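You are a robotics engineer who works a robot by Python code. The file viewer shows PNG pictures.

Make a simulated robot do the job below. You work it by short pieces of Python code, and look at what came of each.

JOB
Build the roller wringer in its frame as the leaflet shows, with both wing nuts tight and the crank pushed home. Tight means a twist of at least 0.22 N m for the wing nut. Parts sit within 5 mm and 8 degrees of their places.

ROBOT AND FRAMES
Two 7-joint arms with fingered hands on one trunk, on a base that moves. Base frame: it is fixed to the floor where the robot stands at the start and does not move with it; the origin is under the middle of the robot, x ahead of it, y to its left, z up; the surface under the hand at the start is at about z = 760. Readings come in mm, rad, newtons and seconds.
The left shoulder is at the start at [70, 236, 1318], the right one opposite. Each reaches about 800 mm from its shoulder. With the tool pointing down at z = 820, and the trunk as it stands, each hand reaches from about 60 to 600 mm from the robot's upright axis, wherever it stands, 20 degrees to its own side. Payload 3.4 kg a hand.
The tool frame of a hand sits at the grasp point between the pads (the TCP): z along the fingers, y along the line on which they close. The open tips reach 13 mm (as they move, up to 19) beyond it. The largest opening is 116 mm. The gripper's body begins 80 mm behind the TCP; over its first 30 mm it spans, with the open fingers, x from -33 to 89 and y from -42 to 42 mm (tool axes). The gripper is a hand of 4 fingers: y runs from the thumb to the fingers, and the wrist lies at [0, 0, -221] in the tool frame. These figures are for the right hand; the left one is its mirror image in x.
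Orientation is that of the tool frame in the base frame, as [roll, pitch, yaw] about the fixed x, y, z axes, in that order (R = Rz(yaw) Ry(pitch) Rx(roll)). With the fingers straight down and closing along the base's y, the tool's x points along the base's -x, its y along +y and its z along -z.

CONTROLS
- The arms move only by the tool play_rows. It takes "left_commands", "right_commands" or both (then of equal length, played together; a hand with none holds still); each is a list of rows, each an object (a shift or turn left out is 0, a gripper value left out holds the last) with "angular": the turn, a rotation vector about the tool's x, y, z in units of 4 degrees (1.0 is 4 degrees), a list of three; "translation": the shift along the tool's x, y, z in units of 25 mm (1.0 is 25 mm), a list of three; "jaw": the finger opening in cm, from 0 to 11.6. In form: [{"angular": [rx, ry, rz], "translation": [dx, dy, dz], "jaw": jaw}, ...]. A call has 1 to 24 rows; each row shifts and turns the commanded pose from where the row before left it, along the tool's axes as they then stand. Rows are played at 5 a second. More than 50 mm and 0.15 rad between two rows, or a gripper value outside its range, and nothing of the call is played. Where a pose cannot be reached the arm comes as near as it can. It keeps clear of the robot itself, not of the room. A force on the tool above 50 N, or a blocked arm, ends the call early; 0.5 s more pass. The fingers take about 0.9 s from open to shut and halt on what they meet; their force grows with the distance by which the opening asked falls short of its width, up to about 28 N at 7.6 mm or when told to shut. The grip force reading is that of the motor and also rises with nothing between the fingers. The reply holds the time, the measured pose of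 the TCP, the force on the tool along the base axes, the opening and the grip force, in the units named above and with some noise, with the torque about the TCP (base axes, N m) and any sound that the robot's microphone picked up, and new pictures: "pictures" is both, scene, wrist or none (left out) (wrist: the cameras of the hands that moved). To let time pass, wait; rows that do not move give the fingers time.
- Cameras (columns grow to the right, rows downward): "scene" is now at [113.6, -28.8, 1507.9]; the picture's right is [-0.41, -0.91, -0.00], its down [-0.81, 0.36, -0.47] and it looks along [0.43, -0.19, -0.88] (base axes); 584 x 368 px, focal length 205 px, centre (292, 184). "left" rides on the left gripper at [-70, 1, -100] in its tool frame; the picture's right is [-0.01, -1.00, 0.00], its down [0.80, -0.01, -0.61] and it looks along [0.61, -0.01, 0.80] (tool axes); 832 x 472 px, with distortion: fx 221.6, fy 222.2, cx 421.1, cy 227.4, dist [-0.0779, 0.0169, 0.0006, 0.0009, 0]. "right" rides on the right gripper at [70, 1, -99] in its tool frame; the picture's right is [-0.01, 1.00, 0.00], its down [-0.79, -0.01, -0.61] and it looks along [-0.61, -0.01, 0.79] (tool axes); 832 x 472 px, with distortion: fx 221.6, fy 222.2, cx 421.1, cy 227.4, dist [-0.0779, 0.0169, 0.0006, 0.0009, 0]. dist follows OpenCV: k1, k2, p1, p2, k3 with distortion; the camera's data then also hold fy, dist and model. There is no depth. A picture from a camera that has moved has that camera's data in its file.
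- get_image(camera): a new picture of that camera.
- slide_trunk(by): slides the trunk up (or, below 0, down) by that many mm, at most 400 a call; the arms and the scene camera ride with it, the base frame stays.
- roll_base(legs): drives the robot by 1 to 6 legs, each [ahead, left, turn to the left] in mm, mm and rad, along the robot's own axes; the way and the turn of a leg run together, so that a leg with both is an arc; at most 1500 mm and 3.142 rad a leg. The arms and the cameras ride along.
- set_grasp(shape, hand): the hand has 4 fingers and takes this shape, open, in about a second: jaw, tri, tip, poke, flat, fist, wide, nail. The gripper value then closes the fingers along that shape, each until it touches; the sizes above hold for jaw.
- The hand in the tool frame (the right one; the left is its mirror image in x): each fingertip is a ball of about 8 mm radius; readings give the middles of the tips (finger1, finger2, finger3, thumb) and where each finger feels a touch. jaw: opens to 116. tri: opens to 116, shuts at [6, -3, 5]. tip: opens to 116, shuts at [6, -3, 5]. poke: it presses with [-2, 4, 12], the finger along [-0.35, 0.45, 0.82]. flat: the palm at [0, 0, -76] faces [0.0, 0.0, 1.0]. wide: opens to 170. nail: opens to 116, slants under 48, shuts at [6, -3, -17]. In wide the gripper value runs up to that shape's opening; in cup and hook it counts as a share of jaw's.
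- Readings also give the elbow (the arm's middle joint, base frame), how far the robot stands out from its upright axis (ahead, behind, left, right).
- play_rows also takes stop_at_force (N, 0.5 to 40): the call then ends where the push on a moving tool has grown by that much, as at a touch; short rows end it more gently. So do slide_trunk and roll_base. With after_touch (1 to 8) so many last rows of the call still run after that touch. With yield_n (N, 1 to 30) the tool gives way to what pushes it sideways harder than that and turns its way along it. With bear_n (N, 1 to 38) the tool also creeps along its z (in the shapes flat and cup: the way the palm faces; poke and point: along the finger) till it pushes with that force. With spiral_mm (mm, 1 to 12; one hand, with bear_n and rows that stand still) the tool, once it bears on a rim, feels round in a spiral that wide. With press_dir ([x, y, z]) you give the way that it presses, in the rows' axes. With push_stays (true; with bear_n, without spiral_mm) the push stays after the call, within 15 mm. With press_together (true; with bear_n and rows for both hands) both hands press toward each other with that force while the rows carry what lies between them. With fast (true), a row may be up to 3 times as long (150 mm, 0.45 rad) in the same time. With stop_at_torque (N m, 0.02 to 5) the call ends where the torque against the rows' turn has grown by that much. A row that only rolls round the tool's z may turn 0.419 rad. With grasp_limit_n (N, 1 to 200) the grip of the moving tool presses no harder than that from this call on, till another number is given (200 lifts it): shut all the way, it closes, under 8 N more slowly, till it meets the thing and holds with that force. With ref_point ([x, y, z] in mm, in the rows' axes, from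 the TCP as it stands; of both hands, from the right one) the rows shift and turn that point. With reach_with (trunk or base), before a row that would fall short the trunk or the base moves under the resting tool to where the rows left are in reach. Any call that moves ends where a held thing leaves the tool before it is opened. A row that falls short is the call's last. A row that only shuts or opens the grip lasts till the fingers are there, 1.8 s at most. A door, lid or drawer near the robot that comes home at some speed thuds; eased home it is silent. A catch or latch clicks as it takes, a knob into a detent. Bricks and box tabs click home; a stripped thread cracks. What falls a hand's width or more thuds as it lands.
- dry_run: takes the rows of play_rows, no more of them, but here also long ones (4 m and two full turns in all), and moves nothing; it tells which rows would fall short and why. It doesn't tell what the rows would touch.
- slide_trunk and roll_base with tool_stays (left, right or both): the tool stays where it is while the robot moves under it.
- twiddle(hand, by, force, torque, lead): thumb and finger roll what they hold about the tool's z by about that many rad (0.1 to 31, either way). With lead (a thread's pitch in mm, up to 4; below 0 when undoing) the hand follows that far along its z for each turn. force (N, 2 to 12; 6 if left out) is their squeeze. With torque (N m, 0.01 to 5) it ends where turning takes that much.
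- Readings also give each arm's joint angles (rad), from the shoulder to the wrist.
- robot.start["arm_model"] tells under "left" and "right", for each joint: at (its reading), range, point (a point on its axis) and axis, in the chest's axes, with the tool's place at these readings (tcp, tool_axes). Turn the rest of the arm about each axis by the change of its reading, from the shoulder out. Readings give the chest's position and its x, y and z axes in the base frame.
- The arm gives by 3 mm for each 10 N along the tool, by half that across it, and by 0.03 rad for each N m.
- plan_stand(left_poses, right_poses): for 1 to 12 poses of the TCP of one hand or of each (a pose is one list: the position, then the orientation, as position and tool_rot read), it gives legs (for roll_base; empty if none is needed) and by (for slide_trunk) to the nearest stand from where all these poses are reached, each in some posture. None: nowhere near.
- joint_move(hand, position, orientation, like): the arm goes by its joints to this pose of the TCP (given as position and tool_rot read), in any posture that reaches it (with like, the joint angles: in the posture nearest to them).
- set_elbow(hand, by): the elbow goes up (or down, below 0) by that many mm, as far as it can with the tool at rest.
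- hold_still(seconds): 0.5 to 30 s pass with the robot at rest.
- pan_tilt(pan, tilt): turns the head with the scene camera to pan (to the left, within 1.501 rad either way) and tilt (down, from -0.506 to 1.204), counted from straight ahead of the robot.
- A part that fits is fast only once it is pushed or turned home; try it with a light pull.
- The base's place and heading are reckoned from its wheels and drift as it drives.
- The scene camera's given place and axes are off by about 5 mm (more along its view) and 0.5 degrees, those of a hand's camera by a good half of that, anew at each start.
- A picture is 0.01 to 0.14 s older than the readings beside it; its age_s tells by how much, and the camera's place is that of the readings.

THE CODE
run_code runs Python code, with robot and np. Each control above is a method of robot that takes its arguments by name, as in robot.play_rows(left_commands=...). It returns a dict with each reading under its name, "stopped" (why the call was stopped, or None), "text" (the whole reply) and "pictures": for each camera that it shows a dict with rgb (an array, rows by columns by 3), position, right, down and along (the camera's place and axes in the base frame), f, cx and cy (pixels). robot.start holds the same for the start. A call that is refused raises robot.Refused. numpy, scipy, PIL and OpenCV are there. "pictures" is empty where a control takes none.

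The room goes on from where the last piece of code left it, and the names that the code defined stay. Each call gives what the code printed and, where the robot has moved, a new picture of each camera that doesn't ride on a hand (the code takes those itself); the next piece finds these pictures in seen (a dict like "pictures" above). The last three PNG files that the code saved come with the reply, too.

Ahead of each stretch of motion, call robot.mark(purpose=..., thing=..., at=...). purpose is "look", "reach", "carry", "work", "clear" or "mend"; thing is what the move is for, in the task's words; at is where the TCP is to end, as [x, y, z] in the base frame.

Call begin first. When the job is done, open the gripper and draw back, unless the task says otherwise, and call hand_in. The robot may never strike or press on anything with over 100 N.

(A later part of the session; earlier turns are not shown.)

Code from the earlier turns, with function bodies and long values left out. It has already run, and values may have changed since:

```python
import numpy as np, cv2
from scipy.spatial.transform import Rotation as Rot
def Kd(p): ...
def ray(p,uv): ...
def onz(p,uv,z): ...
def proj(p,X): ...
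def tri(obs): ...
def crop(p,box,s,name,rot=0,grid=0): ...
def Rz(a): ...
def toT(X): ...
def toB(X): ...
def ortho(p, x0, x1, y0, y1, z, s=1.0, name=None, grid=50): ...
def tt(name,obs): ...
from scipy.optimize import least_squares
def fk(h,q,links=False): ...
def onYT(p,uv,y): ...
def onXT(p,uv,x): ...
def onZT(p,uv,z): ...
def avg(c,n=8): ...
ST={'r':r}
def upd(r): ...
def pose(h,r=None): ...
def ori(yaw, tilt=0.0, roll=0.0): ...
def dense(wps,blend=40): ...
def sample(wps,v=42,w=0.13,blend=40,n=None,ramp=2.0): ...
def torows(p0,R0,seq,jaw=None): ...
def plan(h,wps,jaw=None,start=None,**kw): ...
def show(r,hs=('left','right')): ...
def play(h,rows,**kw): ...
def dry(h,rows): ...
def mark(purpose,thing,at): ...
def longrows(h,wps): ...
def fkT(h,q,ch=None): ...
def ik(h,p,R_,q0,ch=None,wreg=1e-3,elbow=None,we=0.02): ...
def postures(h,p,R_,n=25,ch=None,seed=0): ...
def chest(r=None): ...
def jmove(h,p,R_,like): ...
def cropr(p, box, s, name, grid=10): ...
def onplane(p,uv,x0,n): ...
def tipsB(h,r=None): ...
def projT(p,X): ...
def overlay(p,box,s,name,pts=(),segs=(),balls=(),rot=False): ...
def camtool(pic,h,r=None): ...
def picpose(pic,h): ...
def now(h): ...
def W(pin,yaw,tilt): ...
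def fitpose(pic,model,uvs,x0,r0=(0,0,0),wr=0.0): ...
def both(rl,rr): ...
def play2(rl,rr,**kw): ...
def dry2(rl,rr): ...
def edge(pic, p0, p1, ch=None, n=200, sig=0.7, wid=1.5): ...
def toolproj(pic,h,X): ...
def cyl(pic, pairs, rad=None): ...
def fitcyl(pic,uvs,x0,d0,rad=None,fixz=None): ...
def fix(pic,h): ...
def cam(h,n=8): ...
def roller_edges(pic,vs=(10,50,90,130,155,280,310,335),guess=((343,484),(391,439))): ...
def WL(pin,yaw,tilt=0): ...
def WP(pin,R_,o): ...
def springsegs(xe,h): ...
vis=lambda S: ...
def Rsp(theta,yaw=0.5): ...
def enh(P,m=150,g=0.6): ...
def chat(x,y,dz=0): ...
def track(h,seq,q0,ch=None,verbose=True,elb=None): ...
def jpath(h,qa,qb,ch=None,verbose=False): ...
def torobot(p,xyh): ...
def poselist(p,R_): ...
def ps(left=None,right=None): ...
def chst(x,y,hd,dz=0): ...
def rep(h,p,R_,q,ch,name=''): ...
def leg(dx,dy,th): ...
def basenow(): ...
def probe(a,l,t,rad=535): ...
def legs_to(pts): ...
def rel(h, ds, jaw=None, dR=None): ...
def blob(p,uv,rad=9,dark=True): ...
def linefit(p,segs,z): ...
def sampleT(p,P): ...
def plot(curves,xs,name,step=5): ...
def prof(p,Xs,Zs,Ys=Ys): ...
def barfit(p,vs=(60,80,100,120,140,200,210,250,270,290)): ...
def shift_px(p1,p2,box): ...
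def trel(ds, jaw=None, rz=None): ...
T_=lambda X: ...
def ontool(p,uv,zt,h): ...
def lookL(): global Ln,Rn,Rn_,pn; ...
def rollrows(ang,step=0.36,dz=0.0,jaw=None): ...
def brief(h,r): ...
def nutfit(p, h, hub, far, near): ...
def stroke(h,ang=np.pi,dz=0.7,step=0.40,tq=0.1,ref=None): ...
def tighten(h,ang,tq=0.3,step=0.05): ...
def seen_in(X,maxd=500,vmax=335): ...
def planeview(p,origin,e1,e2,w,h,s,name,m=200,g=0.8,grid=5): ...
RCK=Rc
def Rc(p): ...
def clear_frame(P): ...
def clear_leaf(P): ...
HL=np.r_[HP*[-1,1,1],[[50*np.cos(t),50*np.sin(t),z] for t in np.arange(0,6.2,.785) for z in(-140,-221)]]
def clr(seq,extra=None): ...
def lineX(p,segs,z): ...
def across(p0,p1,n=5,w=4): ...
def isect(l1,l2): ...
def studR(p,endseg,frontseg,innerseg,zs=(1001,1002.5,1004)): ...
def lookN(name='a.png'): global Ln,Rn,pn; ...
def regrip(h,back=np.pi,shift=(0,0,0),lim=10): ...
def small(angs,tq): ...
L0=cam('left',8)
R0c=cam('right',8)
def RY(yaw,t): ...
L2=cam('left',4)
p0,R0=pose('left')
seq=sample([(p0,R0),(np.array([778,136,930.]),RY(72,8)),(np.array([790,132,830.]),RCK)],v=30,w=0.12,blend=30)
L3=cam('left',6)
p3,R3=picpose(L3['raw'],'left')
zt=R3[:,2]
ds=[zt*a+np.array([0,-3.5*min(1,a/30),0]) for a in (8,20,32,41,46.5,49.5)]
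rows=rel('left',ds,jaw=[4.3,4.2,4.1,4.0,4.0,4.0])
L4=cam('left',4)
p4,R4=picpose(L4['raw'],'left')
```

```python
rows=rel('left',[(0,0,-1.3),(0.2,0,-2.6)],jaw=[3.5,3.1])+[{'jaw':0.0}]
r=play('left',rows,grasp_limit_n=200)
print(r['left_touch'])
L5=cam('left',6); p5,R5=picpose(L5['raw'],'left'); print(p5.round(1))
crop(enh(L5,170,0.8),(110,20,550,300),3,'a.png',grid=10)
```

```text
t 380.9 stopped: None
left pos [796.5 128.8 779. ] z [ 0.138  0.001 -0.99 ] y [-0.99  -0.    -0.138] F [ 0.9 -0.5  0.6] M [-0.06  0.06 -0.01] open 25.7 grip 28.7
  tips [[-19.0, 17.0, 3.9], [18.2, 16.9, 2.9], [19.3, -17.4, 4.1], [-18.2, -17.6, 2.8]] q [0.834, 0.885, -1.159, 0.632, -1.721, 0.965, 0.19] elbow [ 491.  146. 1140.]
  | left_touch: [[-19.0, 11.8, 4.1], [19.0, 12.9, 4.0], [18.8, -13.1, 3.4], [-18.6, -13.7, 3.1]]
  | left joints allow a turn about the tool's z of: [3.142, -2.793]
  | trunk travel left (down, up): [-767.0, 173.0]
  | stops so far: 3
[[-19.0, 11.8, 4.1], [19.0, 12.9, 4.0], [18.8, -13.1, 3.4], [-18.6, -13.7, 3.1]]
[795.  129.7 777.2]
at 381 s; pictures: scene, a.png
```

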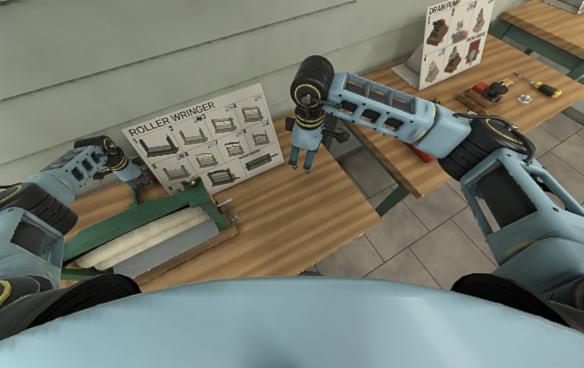

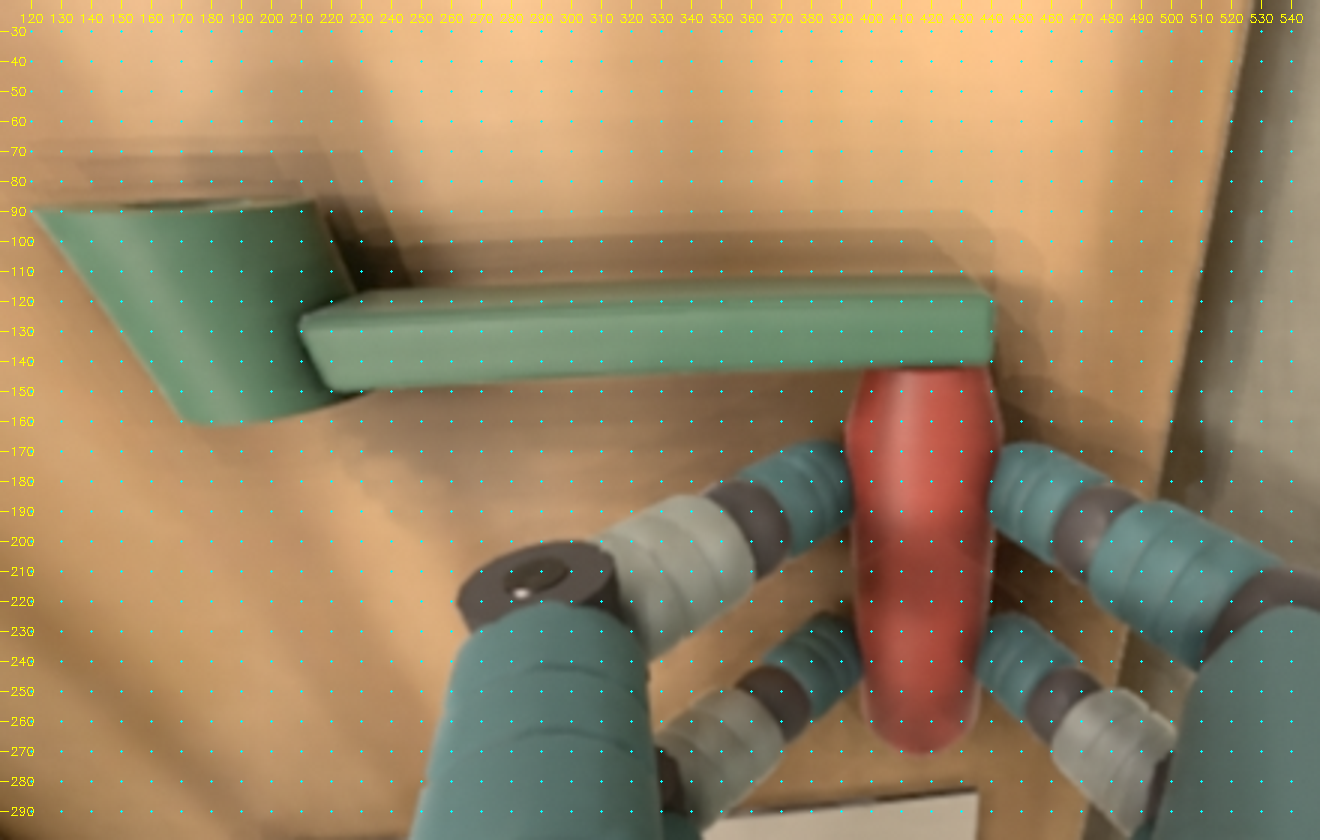

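```python
mark('carry','crank',(597,-185,890))
r=upd(robot.slide_trunk(by=110)); show(r,('left',))
print(r['left_touch'])
L6=cam('left',6); p6,R6=picpose(L6['raw'],'left'); print(p6.round(1))
crop(enh(L6,170,0.8),(110,20,550,300),3,'a.png',grid=10)
```

```text
t 382.9 stopped: None
left pos [796.9 128.3 889.2] z [ 0.139  0.002 -0.99 ] y [-0.99  -0.002 -0.139] F [ 0.6 -0.4 -1.8] M [-0.01 -0.05 -0.01] open 25.4 grip 27.3
  tips [[-19.0, 17.0, 3.9], [19.7, 17.8, 2.7], [19.3, -17.4, 4.1], [-18.2, -17.6, 2.8]] q [0.84, 0.892, -1.178, 0.644, -1.71, 0.962, 0.199] elbow [ 494.  149. 1250.]
  | left_touch: [[-19.4, 10.9, 3.9], [19.3, 12.4, 3.9], [17.8, -13.6, 4.4], [-18.4, -13.1, 3.0]]
  | trunk travel left (down, up): [-877.0, 63.0]
  | stops so far: 3
[[-19.4, 10.9, 3.9], [19.3, 12.4, 3.9], [17.8, -13.6, 4.4], [-18.4, -13.1, 3.0]]
[797.  129.3 887.1]
at 383 s; pictures: scene, a.png
```

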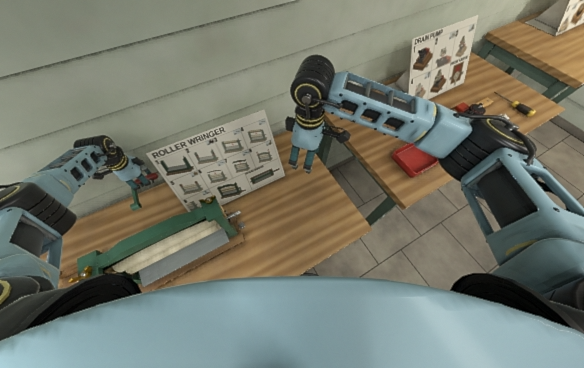

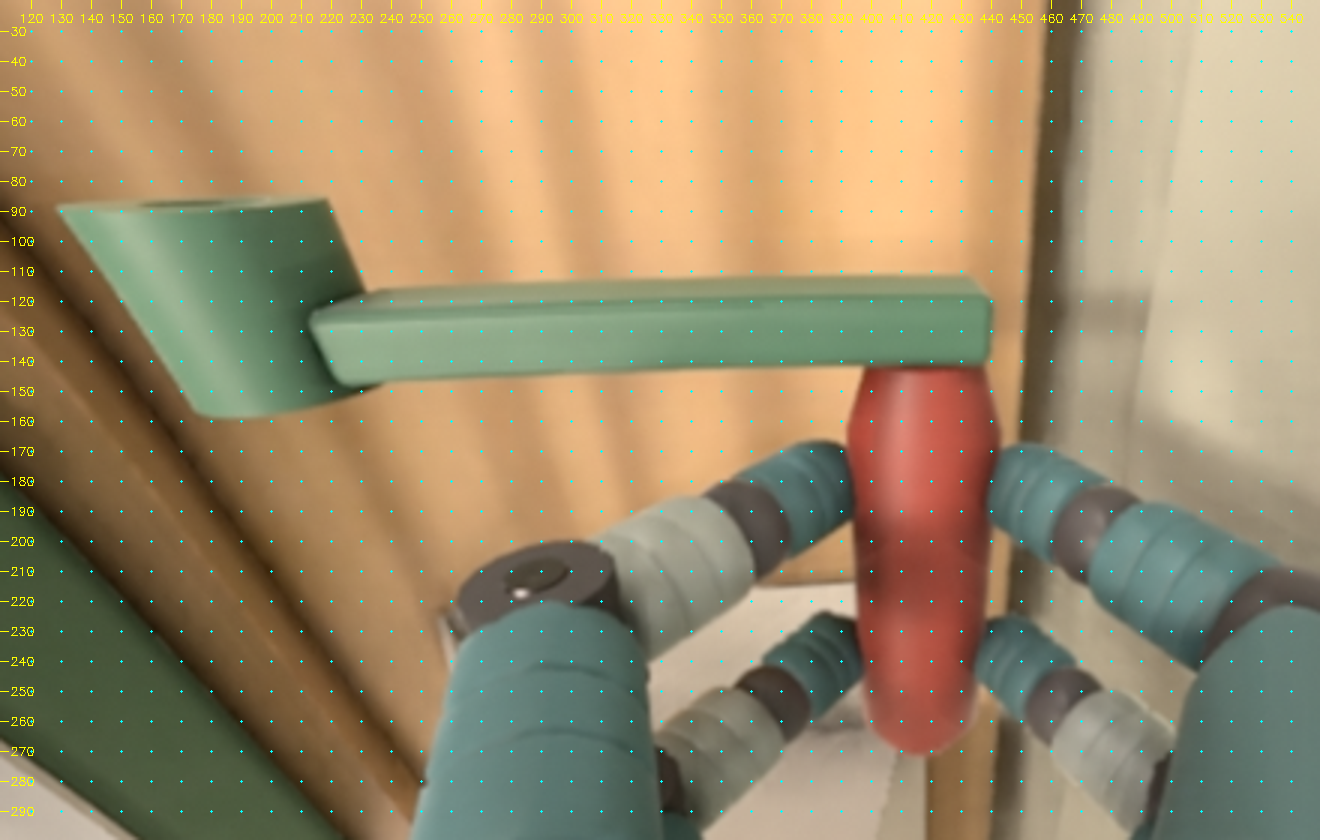

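```python
crop(enh(L6,170,0.8),(115,70,255,170),7,'a.png',grid=5)
crop(enh(L5,170,0.8),(115,70,255,170),7,'b.png',grid=5)
crop(enh(L3,170,0.8),(220,75,305,145),10,'c.png',grid=5)
```

```text
at 383 s; pictures: a.png, b.png, c.png
```

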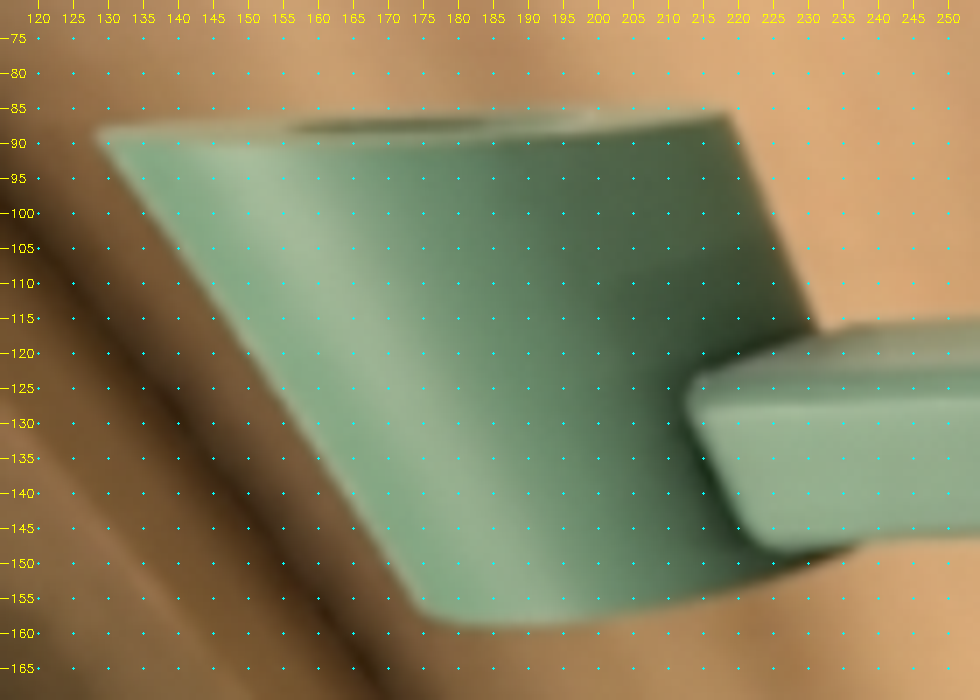

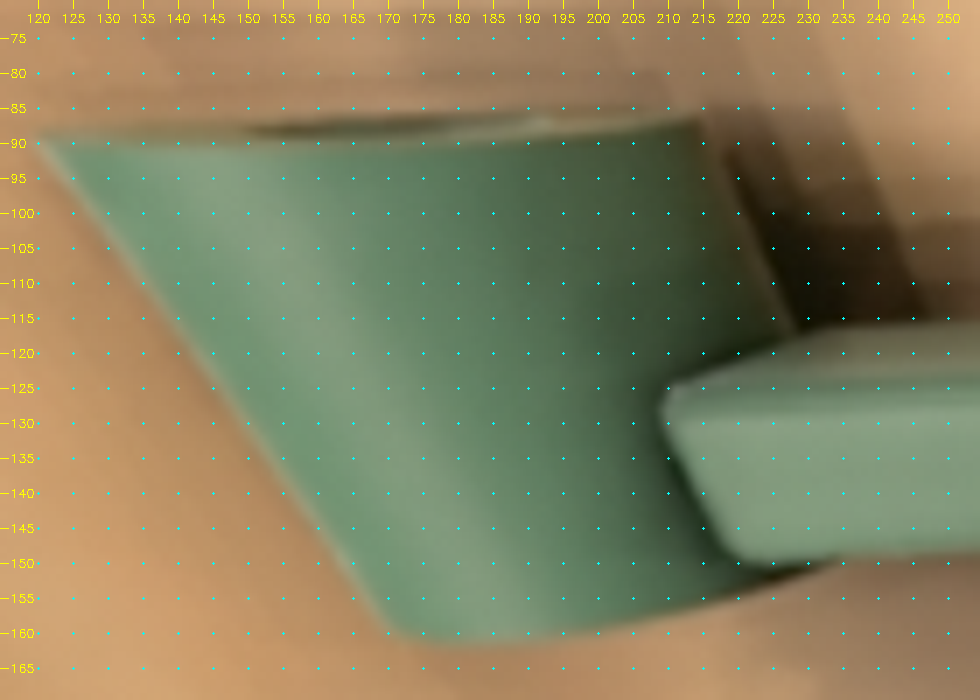

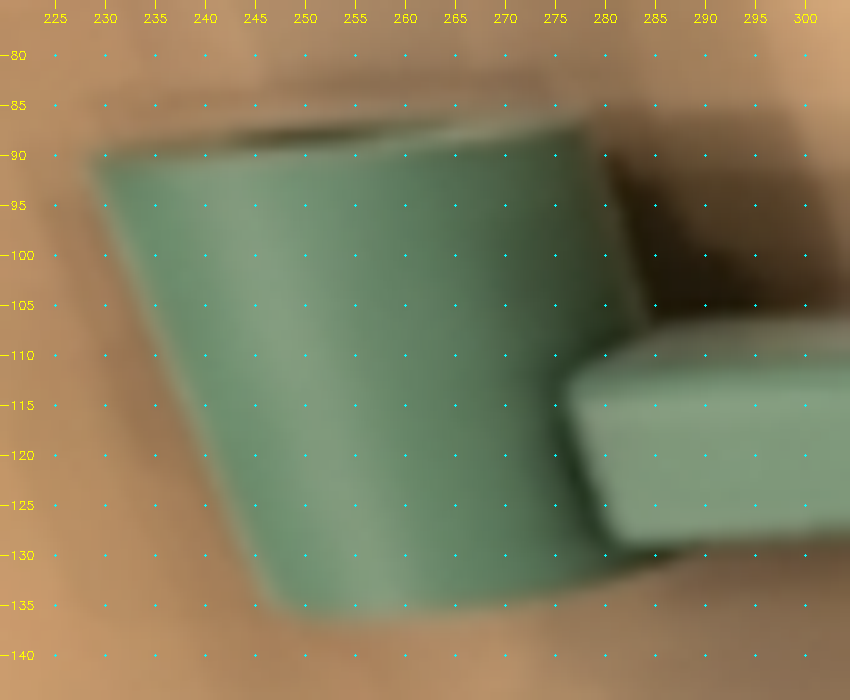

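```python
def sil(pic,a,b,n=6,w=4):
    a=np.array(a,float);b=np.array(b,float); d=(b-a)/np.linalg.norm(b-a); nn=np.array([-d[1],d[0]])
    return [edge(pic,p-nn*w,p+nn*w) for p in np.linspace(a,b,n)]
obs=[(L3,sil(L3,(230,94),(245,132))+sil(L3,(279.5,90),(283.5,104),4,3)),
     (L5,sil(L5,(124,95),(166,155))+sil(L5,(216.5,90),(226.5,113),4,3)),
     (L2,sil(L2,(329,142),(338,151),3,3))]
def resid(pic,uvs,c,d,rad):
    o=toT(pic['position']); V=np.array([toT(ray(pic,uv)) for uv in uvs]); N=np.cross(V,d); N/=np.linalg.norm(N,axis=1)[:,None]; return np.abs(N@(c-o))-rad
def f(x):
    c=np.array([x[0],182,x[1]]); d=np.array([x[2],1,x[3]]); d/=np.linalg.norm(d)
    return np.concatenate([resid(p,uv,c,d,x[4]) for p,uv in obs]+[[x[3]*50]])
s=least_squares(f,[703,773,0,0,13]); print(s.x.round(3),s.fun.round(2))
obsH=[(L3,sil(L3,(398.5,145),(402,205))+sil(L3,(434.5,145),(431.5,205))),(L5,sil(L5,(392,163),(396,222),4,2.5)+sil(L5,(443,163),(438.5,222),4,2.5)),(L4,sil(L4,(390,168),(396,245))+sil(L4,(440.5,168),(435,245))),(L2,sil(L2,(399,112),(423,148))+sil(L2,(416,104),(439,139)))]
def f(x):
    c=np.array([x[0],130,x[1]]); d=np.array([x[2],1,x[3]]); d/=np.linalg.norm(d)
    return np.concatenate([resid(p,uv,c,d,x[4]) for p,uv in obsH]+[[x[3]*50]])
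s2=least_squares(f,[797,773,0,0,13],loss='soft_l1',f_scale=0.3); print(s2.x.round(3),s2.fun.round(2))
```

```text
[7.02787e+02 7.71133e+02 7.00000e-03 0.00000e+00 1.28640e+01] [ 0.12  0.28  0.29  0.2   0.12 -0.    0.85 -0.17 -0.22 -0.15 -0.23 -0.01
  0.01 -0.14 -0.1  -0.16 -0.33 -0.01  0.01  0.03 -0.13 -0.02 -0.23  0.02]
[ 7.97270e+02  7.65082e+02  2.00000e-03 -1.00000e-03  1.34140e+01] [ 0.19 -0.14 -0.26 -0.29 -0.12  0.18 -2.41  0.04  0.16  0.17  0.01  0.29
  0.29 -0.73  0.72  0.64  0.04 -0.93  0.01 -0.27  0.39  0.44  0.57  0.25
  0.27  0.53  0.11  0.13  0.17  0.06 -2.12  0.24 -1.38 -0.4  -0.61 -0.53
 -0.62 -0.33  0.04 -0.07 -0.12 -0.05 -0.02  0.09 -0.04]
at 383 s; pictures: none, as the robot has not moved
```

```python
def toolrays(pic,uvs,h='left'):
    pn,Rn=picpose(pic['raw'],h); c=Rn.T@(toT(pic['position'])-pn); return c,np.array([Rn.T@toT(ray(pic,uv)) for uv in uvs])
def hubfit(pic,uvs,rho=94.5,hz=4.5,verbose=True):
    o,V=toolrays(pic,uvs)
    def f(x):
        c=np.array([-52,x[0],x[1]]); d=np.array([1,x[2],x[3]]); d/=np.linalg.norm(d)
        N=np.cross(V,d); N/=np.linalg.norm(N,axis=1)[:,None]
        return np.r_[np.abs(N@(c-o))-12.9,(np.hypot(x[0]+0.3,x[1]-hz)-rho)*1.0,x[2]*20,x[3]*20]
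    s=least_squares(f,[93,-6,0,0],loss='soft_l1',f_scale=0.3)
    if verbose: print(s.x.round(3),s.fun.round(2))
    return s.x
u6=sil(L6,(132,94),(171,152))+sil(L6,(220.5,90),(230,113),4,3)
h6=hubfit(L6,u6); h5=hubfit(L5,obs[1][1])
print('hub on table by L5',(p5+R5@np.array([-52,h5[0],h5[1]])).round(1))
# socket face x
o,V=toolrays(L6,[(128,88.5),(219,86),(174,87.3)]); 
for v in V:
    t=np.dot((np.array([0,h6[0],h6[1]])-o)[1:],v[1:])/np.dot(v[1:],v[1:]); print((o+t*v).round(1))
print(o)
```

```text
[ 9.3747e+01 -2.5130e+00  6.0000e-03 -4.0000e-03] [ 0.12  0.08  0.09  0.06  0.09  0.06  0.18  0.18  0.16  0.19 -0.19  0.12
 -0.08]
[ 9.3607e+01 -5.0360e+00  3.0000e-03 -2.0000e-03] [-0.1   0.14  0.16  0.02  0.08  0.02 -0.13  0.19  0.2   0.2  -0.11  0.05
 -0.05]
hub on table by L5 [701.5 181.7 769.5]
[-64.3 102.  -12.4]
[-63.9  83.6   5.8]
[-64.3  94.6  -3.3]
[-69.40643304  -1.7447332  -99.10544278]
at 383 s; pictures: none, as the robot has not moved
```

```python
HUB=np.array([-64.3,93.7,-2.5])
CK=np.array([[x,93.7+13*np.cos(t),-2.5+13*np.sin(t)] for x in (-64,-39) for t in np.linspace(0,2*np.pi,8,endpoint=False)]+[[45,0,17],[45,13,4],[45,-13,4],[-50,-12,12],[-50,50,12]])
p0,R0=pose('left')
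RM=Rz(np.radians(0.4))@RCK
tgt=np.array([502.8,-162,889])-RM@HUB; print(tgt)
wps=[(np.array([770,128,965.]),RCK),(np.array([700,95,1055.]),RCK),(np.array([655,-110,1060.]),RM),(np.array([606,-226,1000.]),RM),(tgt+[0,0,25],RM)]
seq=sample([(p0,R0)]+wps,v=36,w=0.12,blend=50); print(len(seq)); clr(seq,CK)
rows=torows(p0,R0,seq); dry('left',rows)
qs=track('left',seq[::3]+[seq[-1],(tgt+[0,42,0],RM)],ST['r']['left_joint angles'])
clr([(tgt+[0,42,0],RM)])
```

```text
[ 596.38267617 -225.64822604  899.56484939]
19
[(138, 33), (139, 35), (129, 33), (111, 27), (91, 26), (73, 35), (65, 52), (58, 62), (51, 69), (46, 76), (28, 83), (8, 89), (0, 91), (0, 93), (27, 96), (50, 95), (42, 85), (26, 74), (23, 71)]
19 rows: every row is in reach
left fingertips at the last pose, as now bent (base frame): [[446.0, -423.0, 917.0], [429.0, -457.0, 918.0], [461.0, -471.0, 922.0], [477.0, -438.0, 923.0]]
0 [794. 128. 898.] [ 0.84  0.94 -1.19  0.74 -1.73  0.98  0.26] err 0.0 elbow [ 493.  164. 1253.] clear 182
1 [753. 120. 985.] [ 0.84  1.3  -1.18  1.35 -1.77  1.11  0.56] err 0.0 elbow [ 462.  238. 1310.] clear 148
2 [ 696.   70. 1053.] [ 0.89  1.47 -1.13  1.79 -1.8   1.26  0.84] err 0.0 elbow [ 441.  264. 1342.] clear 111
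3 [ 672.  -34. 1058.] [ 0.97  1.23 -1.15  1.86 -1.93  1.42  1.11] err 0.0 elbow [ 477.  221. 1311.] clear 71
4 [ 644. -135. 1046.] [ 1.02  0.93 -1.2   1.81 -2.04  1.53  1.32] err 0.0 elbow [ 510.  152. 1278.] clear 43
5 [ 608. -218.  993.] [ 0.99  0.64 -1.3   1.64 -2.18  1.5   1.46] err 0.0 elbow [ 514.   79. 1243.] clear 85
6 [ 596. -226.  925.] [ 0.9   0.56 -1.36  1.5  -2.27  1.36  1.47] err 0.0 elbow [ 500.   63. 1218.] clear 73
7 [ 596. -226.  925.] [ 0.9   0.56 -1.36  1.5  -2.27  1.36  1.47] err 0.0 elbow [ 500.   63. 1218.] clear 73
8 [ 596. -184.  900.] [ 0.84  0.67 -1.38  1.56 -2.29  1.28  1.45] err 0.0 elbow [ 495.   96. 1216.] clear 27
[(18, 59)]
at 383 s; pictures: scene
```

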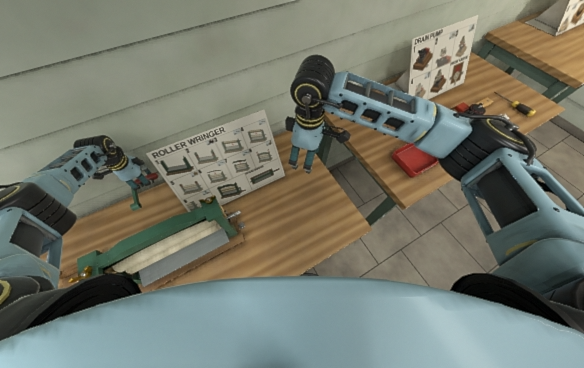

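```python
wps=[(np.array([772,134,965.]),RCK),(np.array([705,105,1062.]),RCK),(np.array([682,-130,1072.]),RM),(np.array([622,-228,1020.]),RM),(tgt+[0,0,20],RM)]
seq=sample([(p0,R0)]+wps,v=36,w=0.12,blend=50); print(len(seq)); clr(seq,CK)
rows=torows(p0,R0,seq); d=dry('left',rows)
```

```text
20
[(138, 34), (140, 38), (131, 38), (114, 34), (95, 31), (80, 40), (76, 49), (72, 56), (70, 60), (67, 63), (50, 67), (38, 71), (28, 76), (10, 83), (24, 87), (47, 90), (59, 87), (42, 78), (24, 71), (22, 69)]
20 rows: every row is in reach
left fingertips at the last pose, as now bent (base frame): [[445.0, -422.0, 913.0], [429.0, -457.0, 914.0], [461.0, -471.0, 917.0], [477.0, -437.0, 919.0]]
at 383 s; pictures: scene
```

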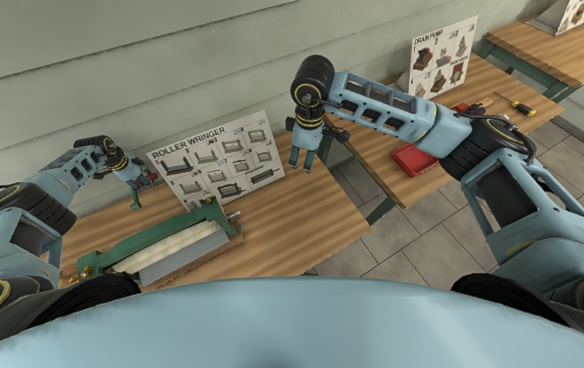

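```python
wps=[(np.array([772,134,965.]),RCK),(np.array([705,105,1062.]),RCK),(np.array([688,-160,1072.]),RM),(np.array([625,-234,1015.]),RM),(tgt+[0,-2,20],RM)]
seq=sample([(p0,R0)]+wps,v=36,w=0.12,blend=50); print(len(seq)); clr(seq,CK)
mins=min(min(clear_frame(p+np.r_[HL,CK]@R_.T),clear_leaf(p+np.r_[HL,CK]@R_.T)) for p,R_ in seq); print(mins)
rows=torows(p0,R0,seq); d=dry('left',rows)
if mins>20 and 'every row' in d['text']:
    r=play('left',rows)
    L7=cam('left',8); p7,R7=picpose(L7['raw'],'left'); print(p7.round(1))
    S7=avg('scene',10); R7c=cam('right',6)
    crop(enh(L7,200,0.9),(0,0,460,260),3,'a.png',grid=10)
    crop(enh(S7,200,0.9),(205,165,285,245),12,'b.png',grid=5)
    crop(enh(R7c,200,0.9),(400,170,560,290),7,'c.png',grid=5)
```

```text
21
[(138, 34), (140, 38), (132, 38), (116, 34), (98, 30), (82, 39), (77, 46), (74, 53), (73, 56), (71, 58), (62, 61), (46, 64), (43, 66), (34, 70), (22, 76), (38, 81), (56, 85), (64, 83), (42, 76), (26, 70), (24, 69)]
21.943860774184767
21 rows: every row is in reach
left fingertips at the last pose, as now bent (base frame): [[445.0, -425.0, 912.0], [429.0, -459.0, 913.0], [460.0, -473.0, 917.0], [476.0, -439.0, 918.0]]
t 388.4 stopped: None
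left pos [ 595.2 -225.7  919.9] z [ 0.135 -0.002 -0.991] y [-0.991 -0.001 -0.135] F [-0.2 -0.5 -1.9] M [-0.07 -0.02 -0.01] open 24.5 grip 28.1
  tips [[-19.0, 17.0, 3.9], [19.3, 16.6, 3.0], [19.7, -17.7, 3.2], [-18.0, -17.1, 2.9]] q [0.874, 0.567, -1.349, 1.504, -2.281, 1.344, 1.456] elbow [ 493.   65. 1215.]
  | left_touch: [[-19.3, 11.8, 5.3], [20.1, 13.8, 4.9], [17.7, -12.6, 3.8], [-18.5, -13.5, 4.0]]
  | left joints allow a turn about the tool's z of: [4.712, -1.92]
  | trunk travel left (down, up): [-877.0, 63.0]
  | stops so far: 3
[ 595.3 -224.   918.7]
at 388 s; pictures: scene, a.png, b.png, c.png
```

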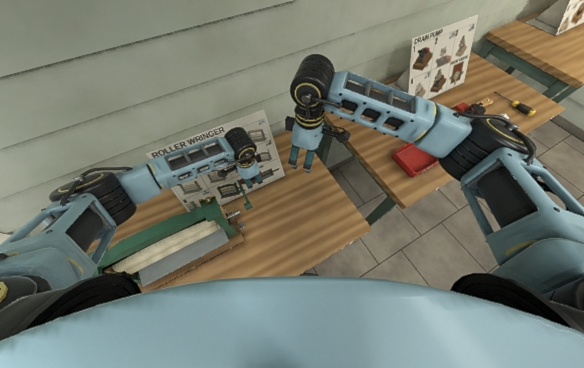

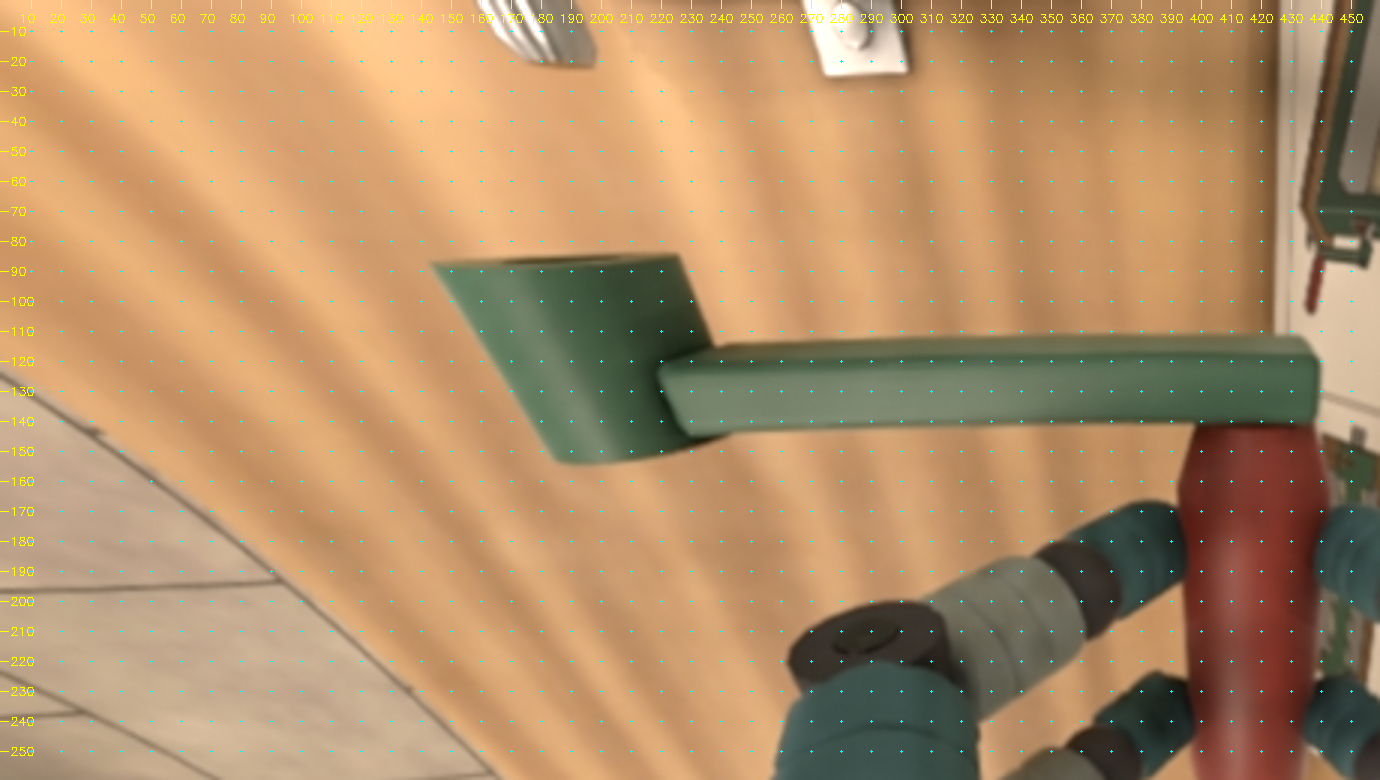

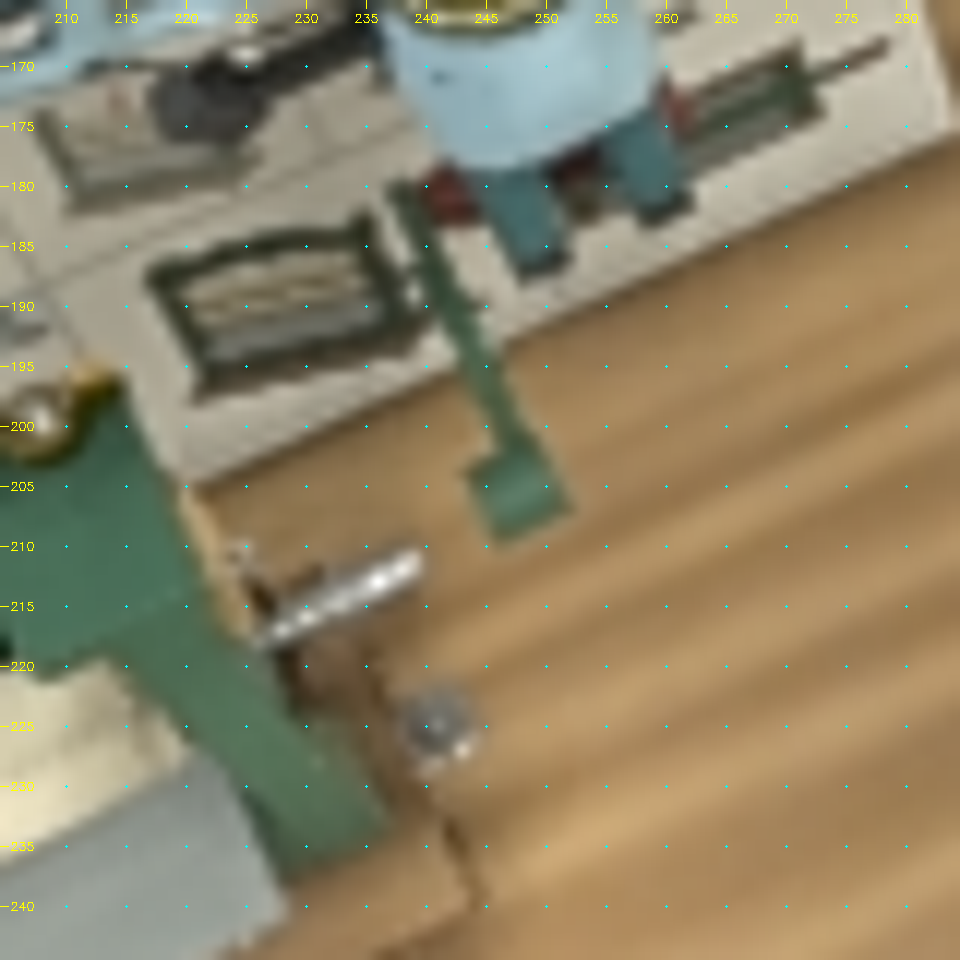

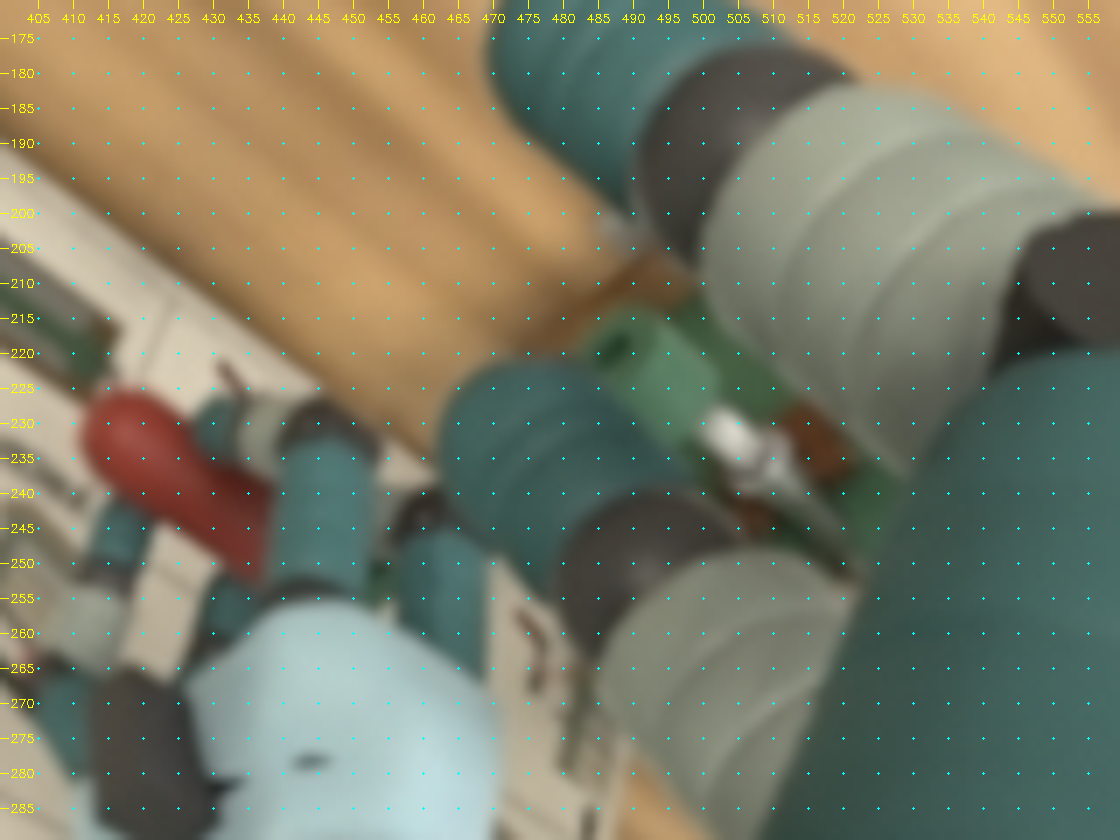

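```python
L8=cam('left',8); p8,R8=picpose(L8['raw'],'left'); print(p8.round(1))
crop(enh(L8,230,0.9),(125,0,255,165),7,'a.png',grid=5)
for Lx in (L7,L8):
    u=sil(Lx,(146.5,93),(181,147))+sil(Lx,(227.5,89),(235.5,111),4,3)
    h=hubfit(Lx,u); pn,Rn=picpose(Lx['raw'],'left'); print('hub face T',(pn+Rn@np.array([-64.3,h[0],h[1]])).round(1))
```

```text
[ 595.3 -224.   918.7]
[ 9.4099e+01  2.4220e+00  5.0000e-03 -4.0000e-03] [ 0.02  0.    0.06  0.04  0.06  0.06  0.09  0.1   0.06  0.06 -0.08  0.1
 -0.09]
hub face T [ 502.3 -159.8  903.2]
[ 9.410e+01  2.419e+00  5.000e-03 -4.000e-03] [ 0.01  0.    0.06  0.05  0.06  0.06  0.1   0.09  0.07  0.06 -0.08  0.1
 -0.09]
hub face T [ 502.3 -159.8  903.2]
at 388 s; pictures: a.png
```

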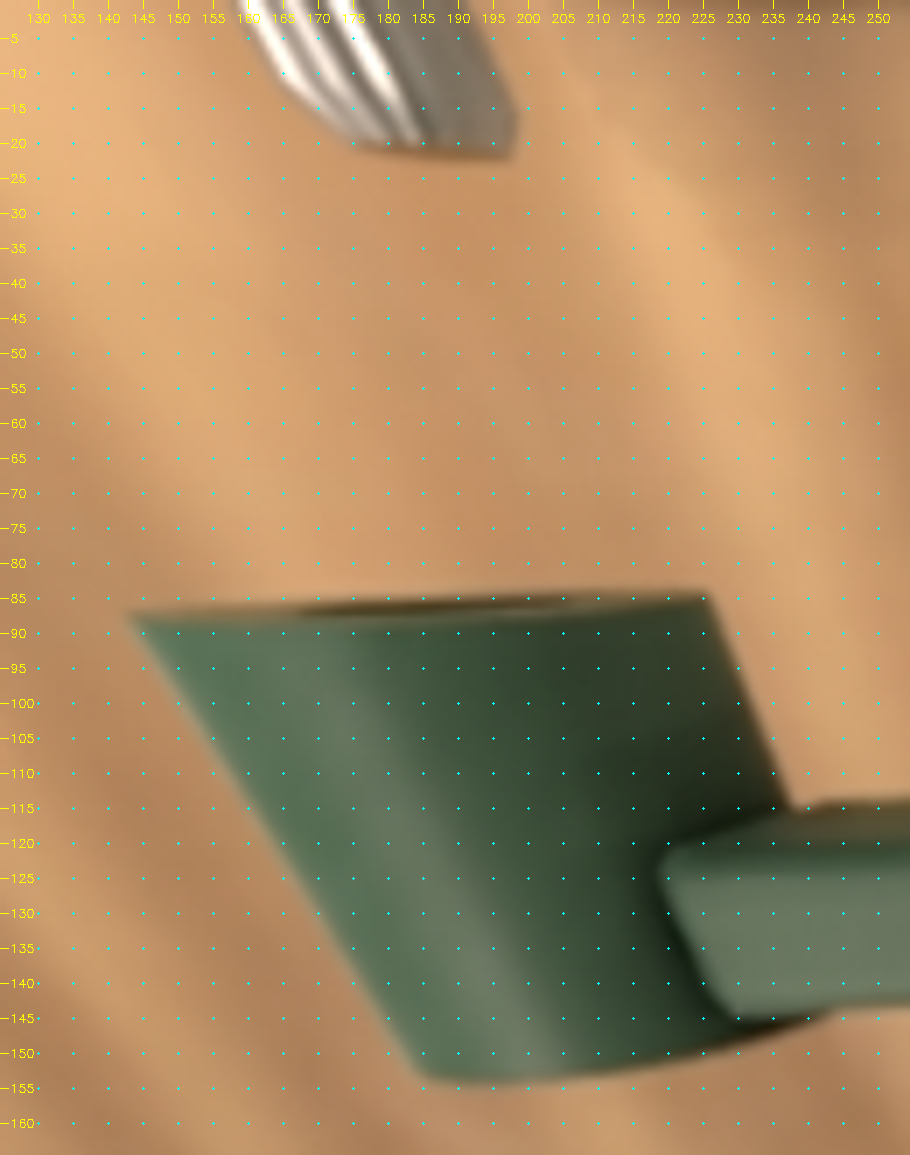

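```python
uS8=sil(L8,(158.8,1.5),(163,9),4,3)+sil(L8,(192.5,1.5),(197.5,13),4,3)
uS0=sil(L0,(422.6,73),(423.2,78),2,2)+sil(L0,(434.3,75),(436.5,88),4,2)
print(np.round(uS8,1),np.round(uS0,1))
def f(x):
    c=np.array([x[0],-135,x[1]]); d=np.array([-0.01,1,0]); d/=np.linalg.norm(d)
    return np.r_[resid(L8,uS8,c,d,x[2]),resid(L0,uS0,c,d,x[2])]
s=least_squares(f,[503,889,5],loss='soft_l1',f_scale=0.3); print(s.x.round(2),s.fun.round(2))
X,e=tri([(L8,(186,21.3)),(L0,(427.2,68.8))]); print('tip',toT(X).round(1),e)
X,e=tri([(L8,(186,21.3)),(S7,(239.7,211.4))]); print('tip L8+S7',toT(X).round(1),e)
X,e=tri([(L8,(184.5,86)),(S7,(244.6,207.0))]); print('hub face L8+S7',toT(X).round(1),e)
X,e=tri([(L8,(186,21.3)),(R0c,(501.5,229.2))]); print('tip L8+R0',toT(X).round(1),e)
print('hub outer by R7c', projT(R7c,[502.3,-185,903.2]))
crop(enh(S7,200,0.9),(222,195,258,223),28,'b.png',grid=2)
```

```text
[[160.    0.8]
 [161.2   3.4]
 [162.6   5.9]
 [164.    8.4]
 [193.    1.3]
 [194.2   5.3]
 [195.9   9.1]
 [197.7  12.9]] [[422.9  73. ]
 [422.8  78. ]
 [433.5  75.1]
 [434.3  79.4]
 [435.1  83.8]
 [435.8  88.1]]
[502.84 885.83   4.84] [-0.07  0.03  0.04  0.06  0.22 -0.02 -0.05 -0.05 -0.6   0.29 -0.16 -0.
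  0.05  0.04]
tip [ 503.1 -140.3  887.3] [array([2.2, 6.1]), array([0. , 2.4])]
tip L8+S7 [ 504.2 -140.8  888.7] [array([3.7, 7.4]), array([-0.6,  0.2])]
hub face L8+S7 [ 503.1 -162.1  905.9] [array([4.2, 7.1]), array([-0.6,  0.4])]
tip L8+R0 [ 502.3 -137.7  886.8] [array([-3.3, -2.5]), array([-0.5, -0.1])]
hub outer by R7c [[487.39149954 219.96478271]]
at 388 s; pictures: b.png
```

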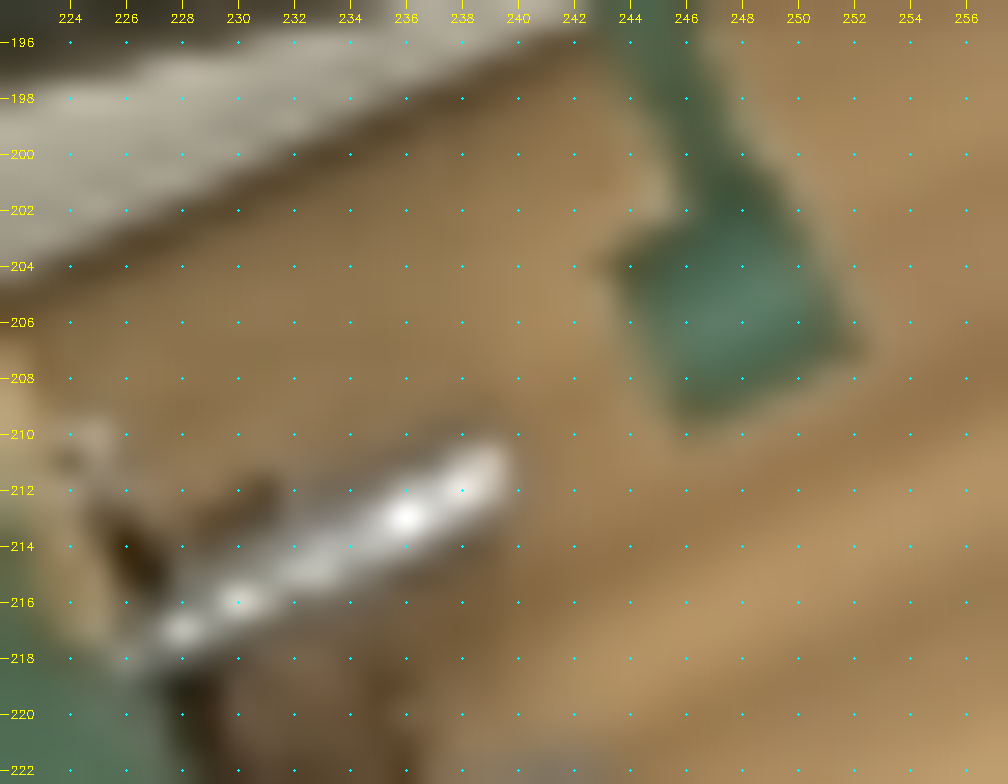

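```python
print(onZT(L8,(186,21.3),885.8).round(1))
def hubrows(ds,hub,dR=None,jaw=None):
    # cumulative T offsets of the hub point, with cumulative rotations (deg) about it
    p0,R0=pose('left'); H=p0+R0@hub; seq=[]
    for i,d in enumerate(ds):
        Rn_=(Rot.from_rotvec(np.radians(dR[i])).as_matrix() if dR is not None else np.eye(3))@R0
        seq.append((H+np.array(d,float)-Rn_@hub,Rn_))
    return torows(p0,R0,seq,jaw)
HUB=np.array([-64.3,94.1,2.4])
rows=hubrows([(0.2,3,-5),(0.6,9,-12),(0.8,14,-15.1)],HUB,dR=[(0,0,0.25),(0,0,0.6),(0,0,0.8)])
r=play('left',rows)
L9=cam('left',6); p9,R9=picpose(L9['raw'],'left'); print(p9.round(1)); S9=avg('scene',10)
crop(enh(L9,230,0.9),(105,0,255,165),7,'a.png',grid=5)
crop(enh(S9,200,0.9),(222,195,258,223),28,'b.png',grid=2)
```

```text
[ 502.5 -138.3  885.8]
t 389.4 stopped: None
left pos [ 597.1 -210.1  903.4] z [ 0.139  0.001 -0.99 ] y [-0.99  -0.017 -0.139] F [-0.   0.5 -2.8] M [-0.05 -0.06  0.02] open 24.5 grip 28.1
  tips [[-19.0, 17.0, 3.9], [19.3, 16.6, 3.0], [19.7, -17.7, 3.2], [-18.0, -17.1, 2.9]] q [0.846, 0.593, -1.356, 1.497, -2.299, 1.309, 1.457] elbow [ 492.   76. 1213.]
  | left_touch: [[-18.2, 11.8, 5.1], [18.8, 13.1, 4.3], [19.5, -13.1, 3.8], [-18.8, -12.3, 4.2]]
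  | left joints allow a turn about the tool's z of: [4.712, -1.92]
  | trunk travel left (down, up): [-877.0, 63.0]
  | stops so far: 3
[ 598.  -209.3  904.4]
at 389 s; pictures: scene, a.png, b.png
```

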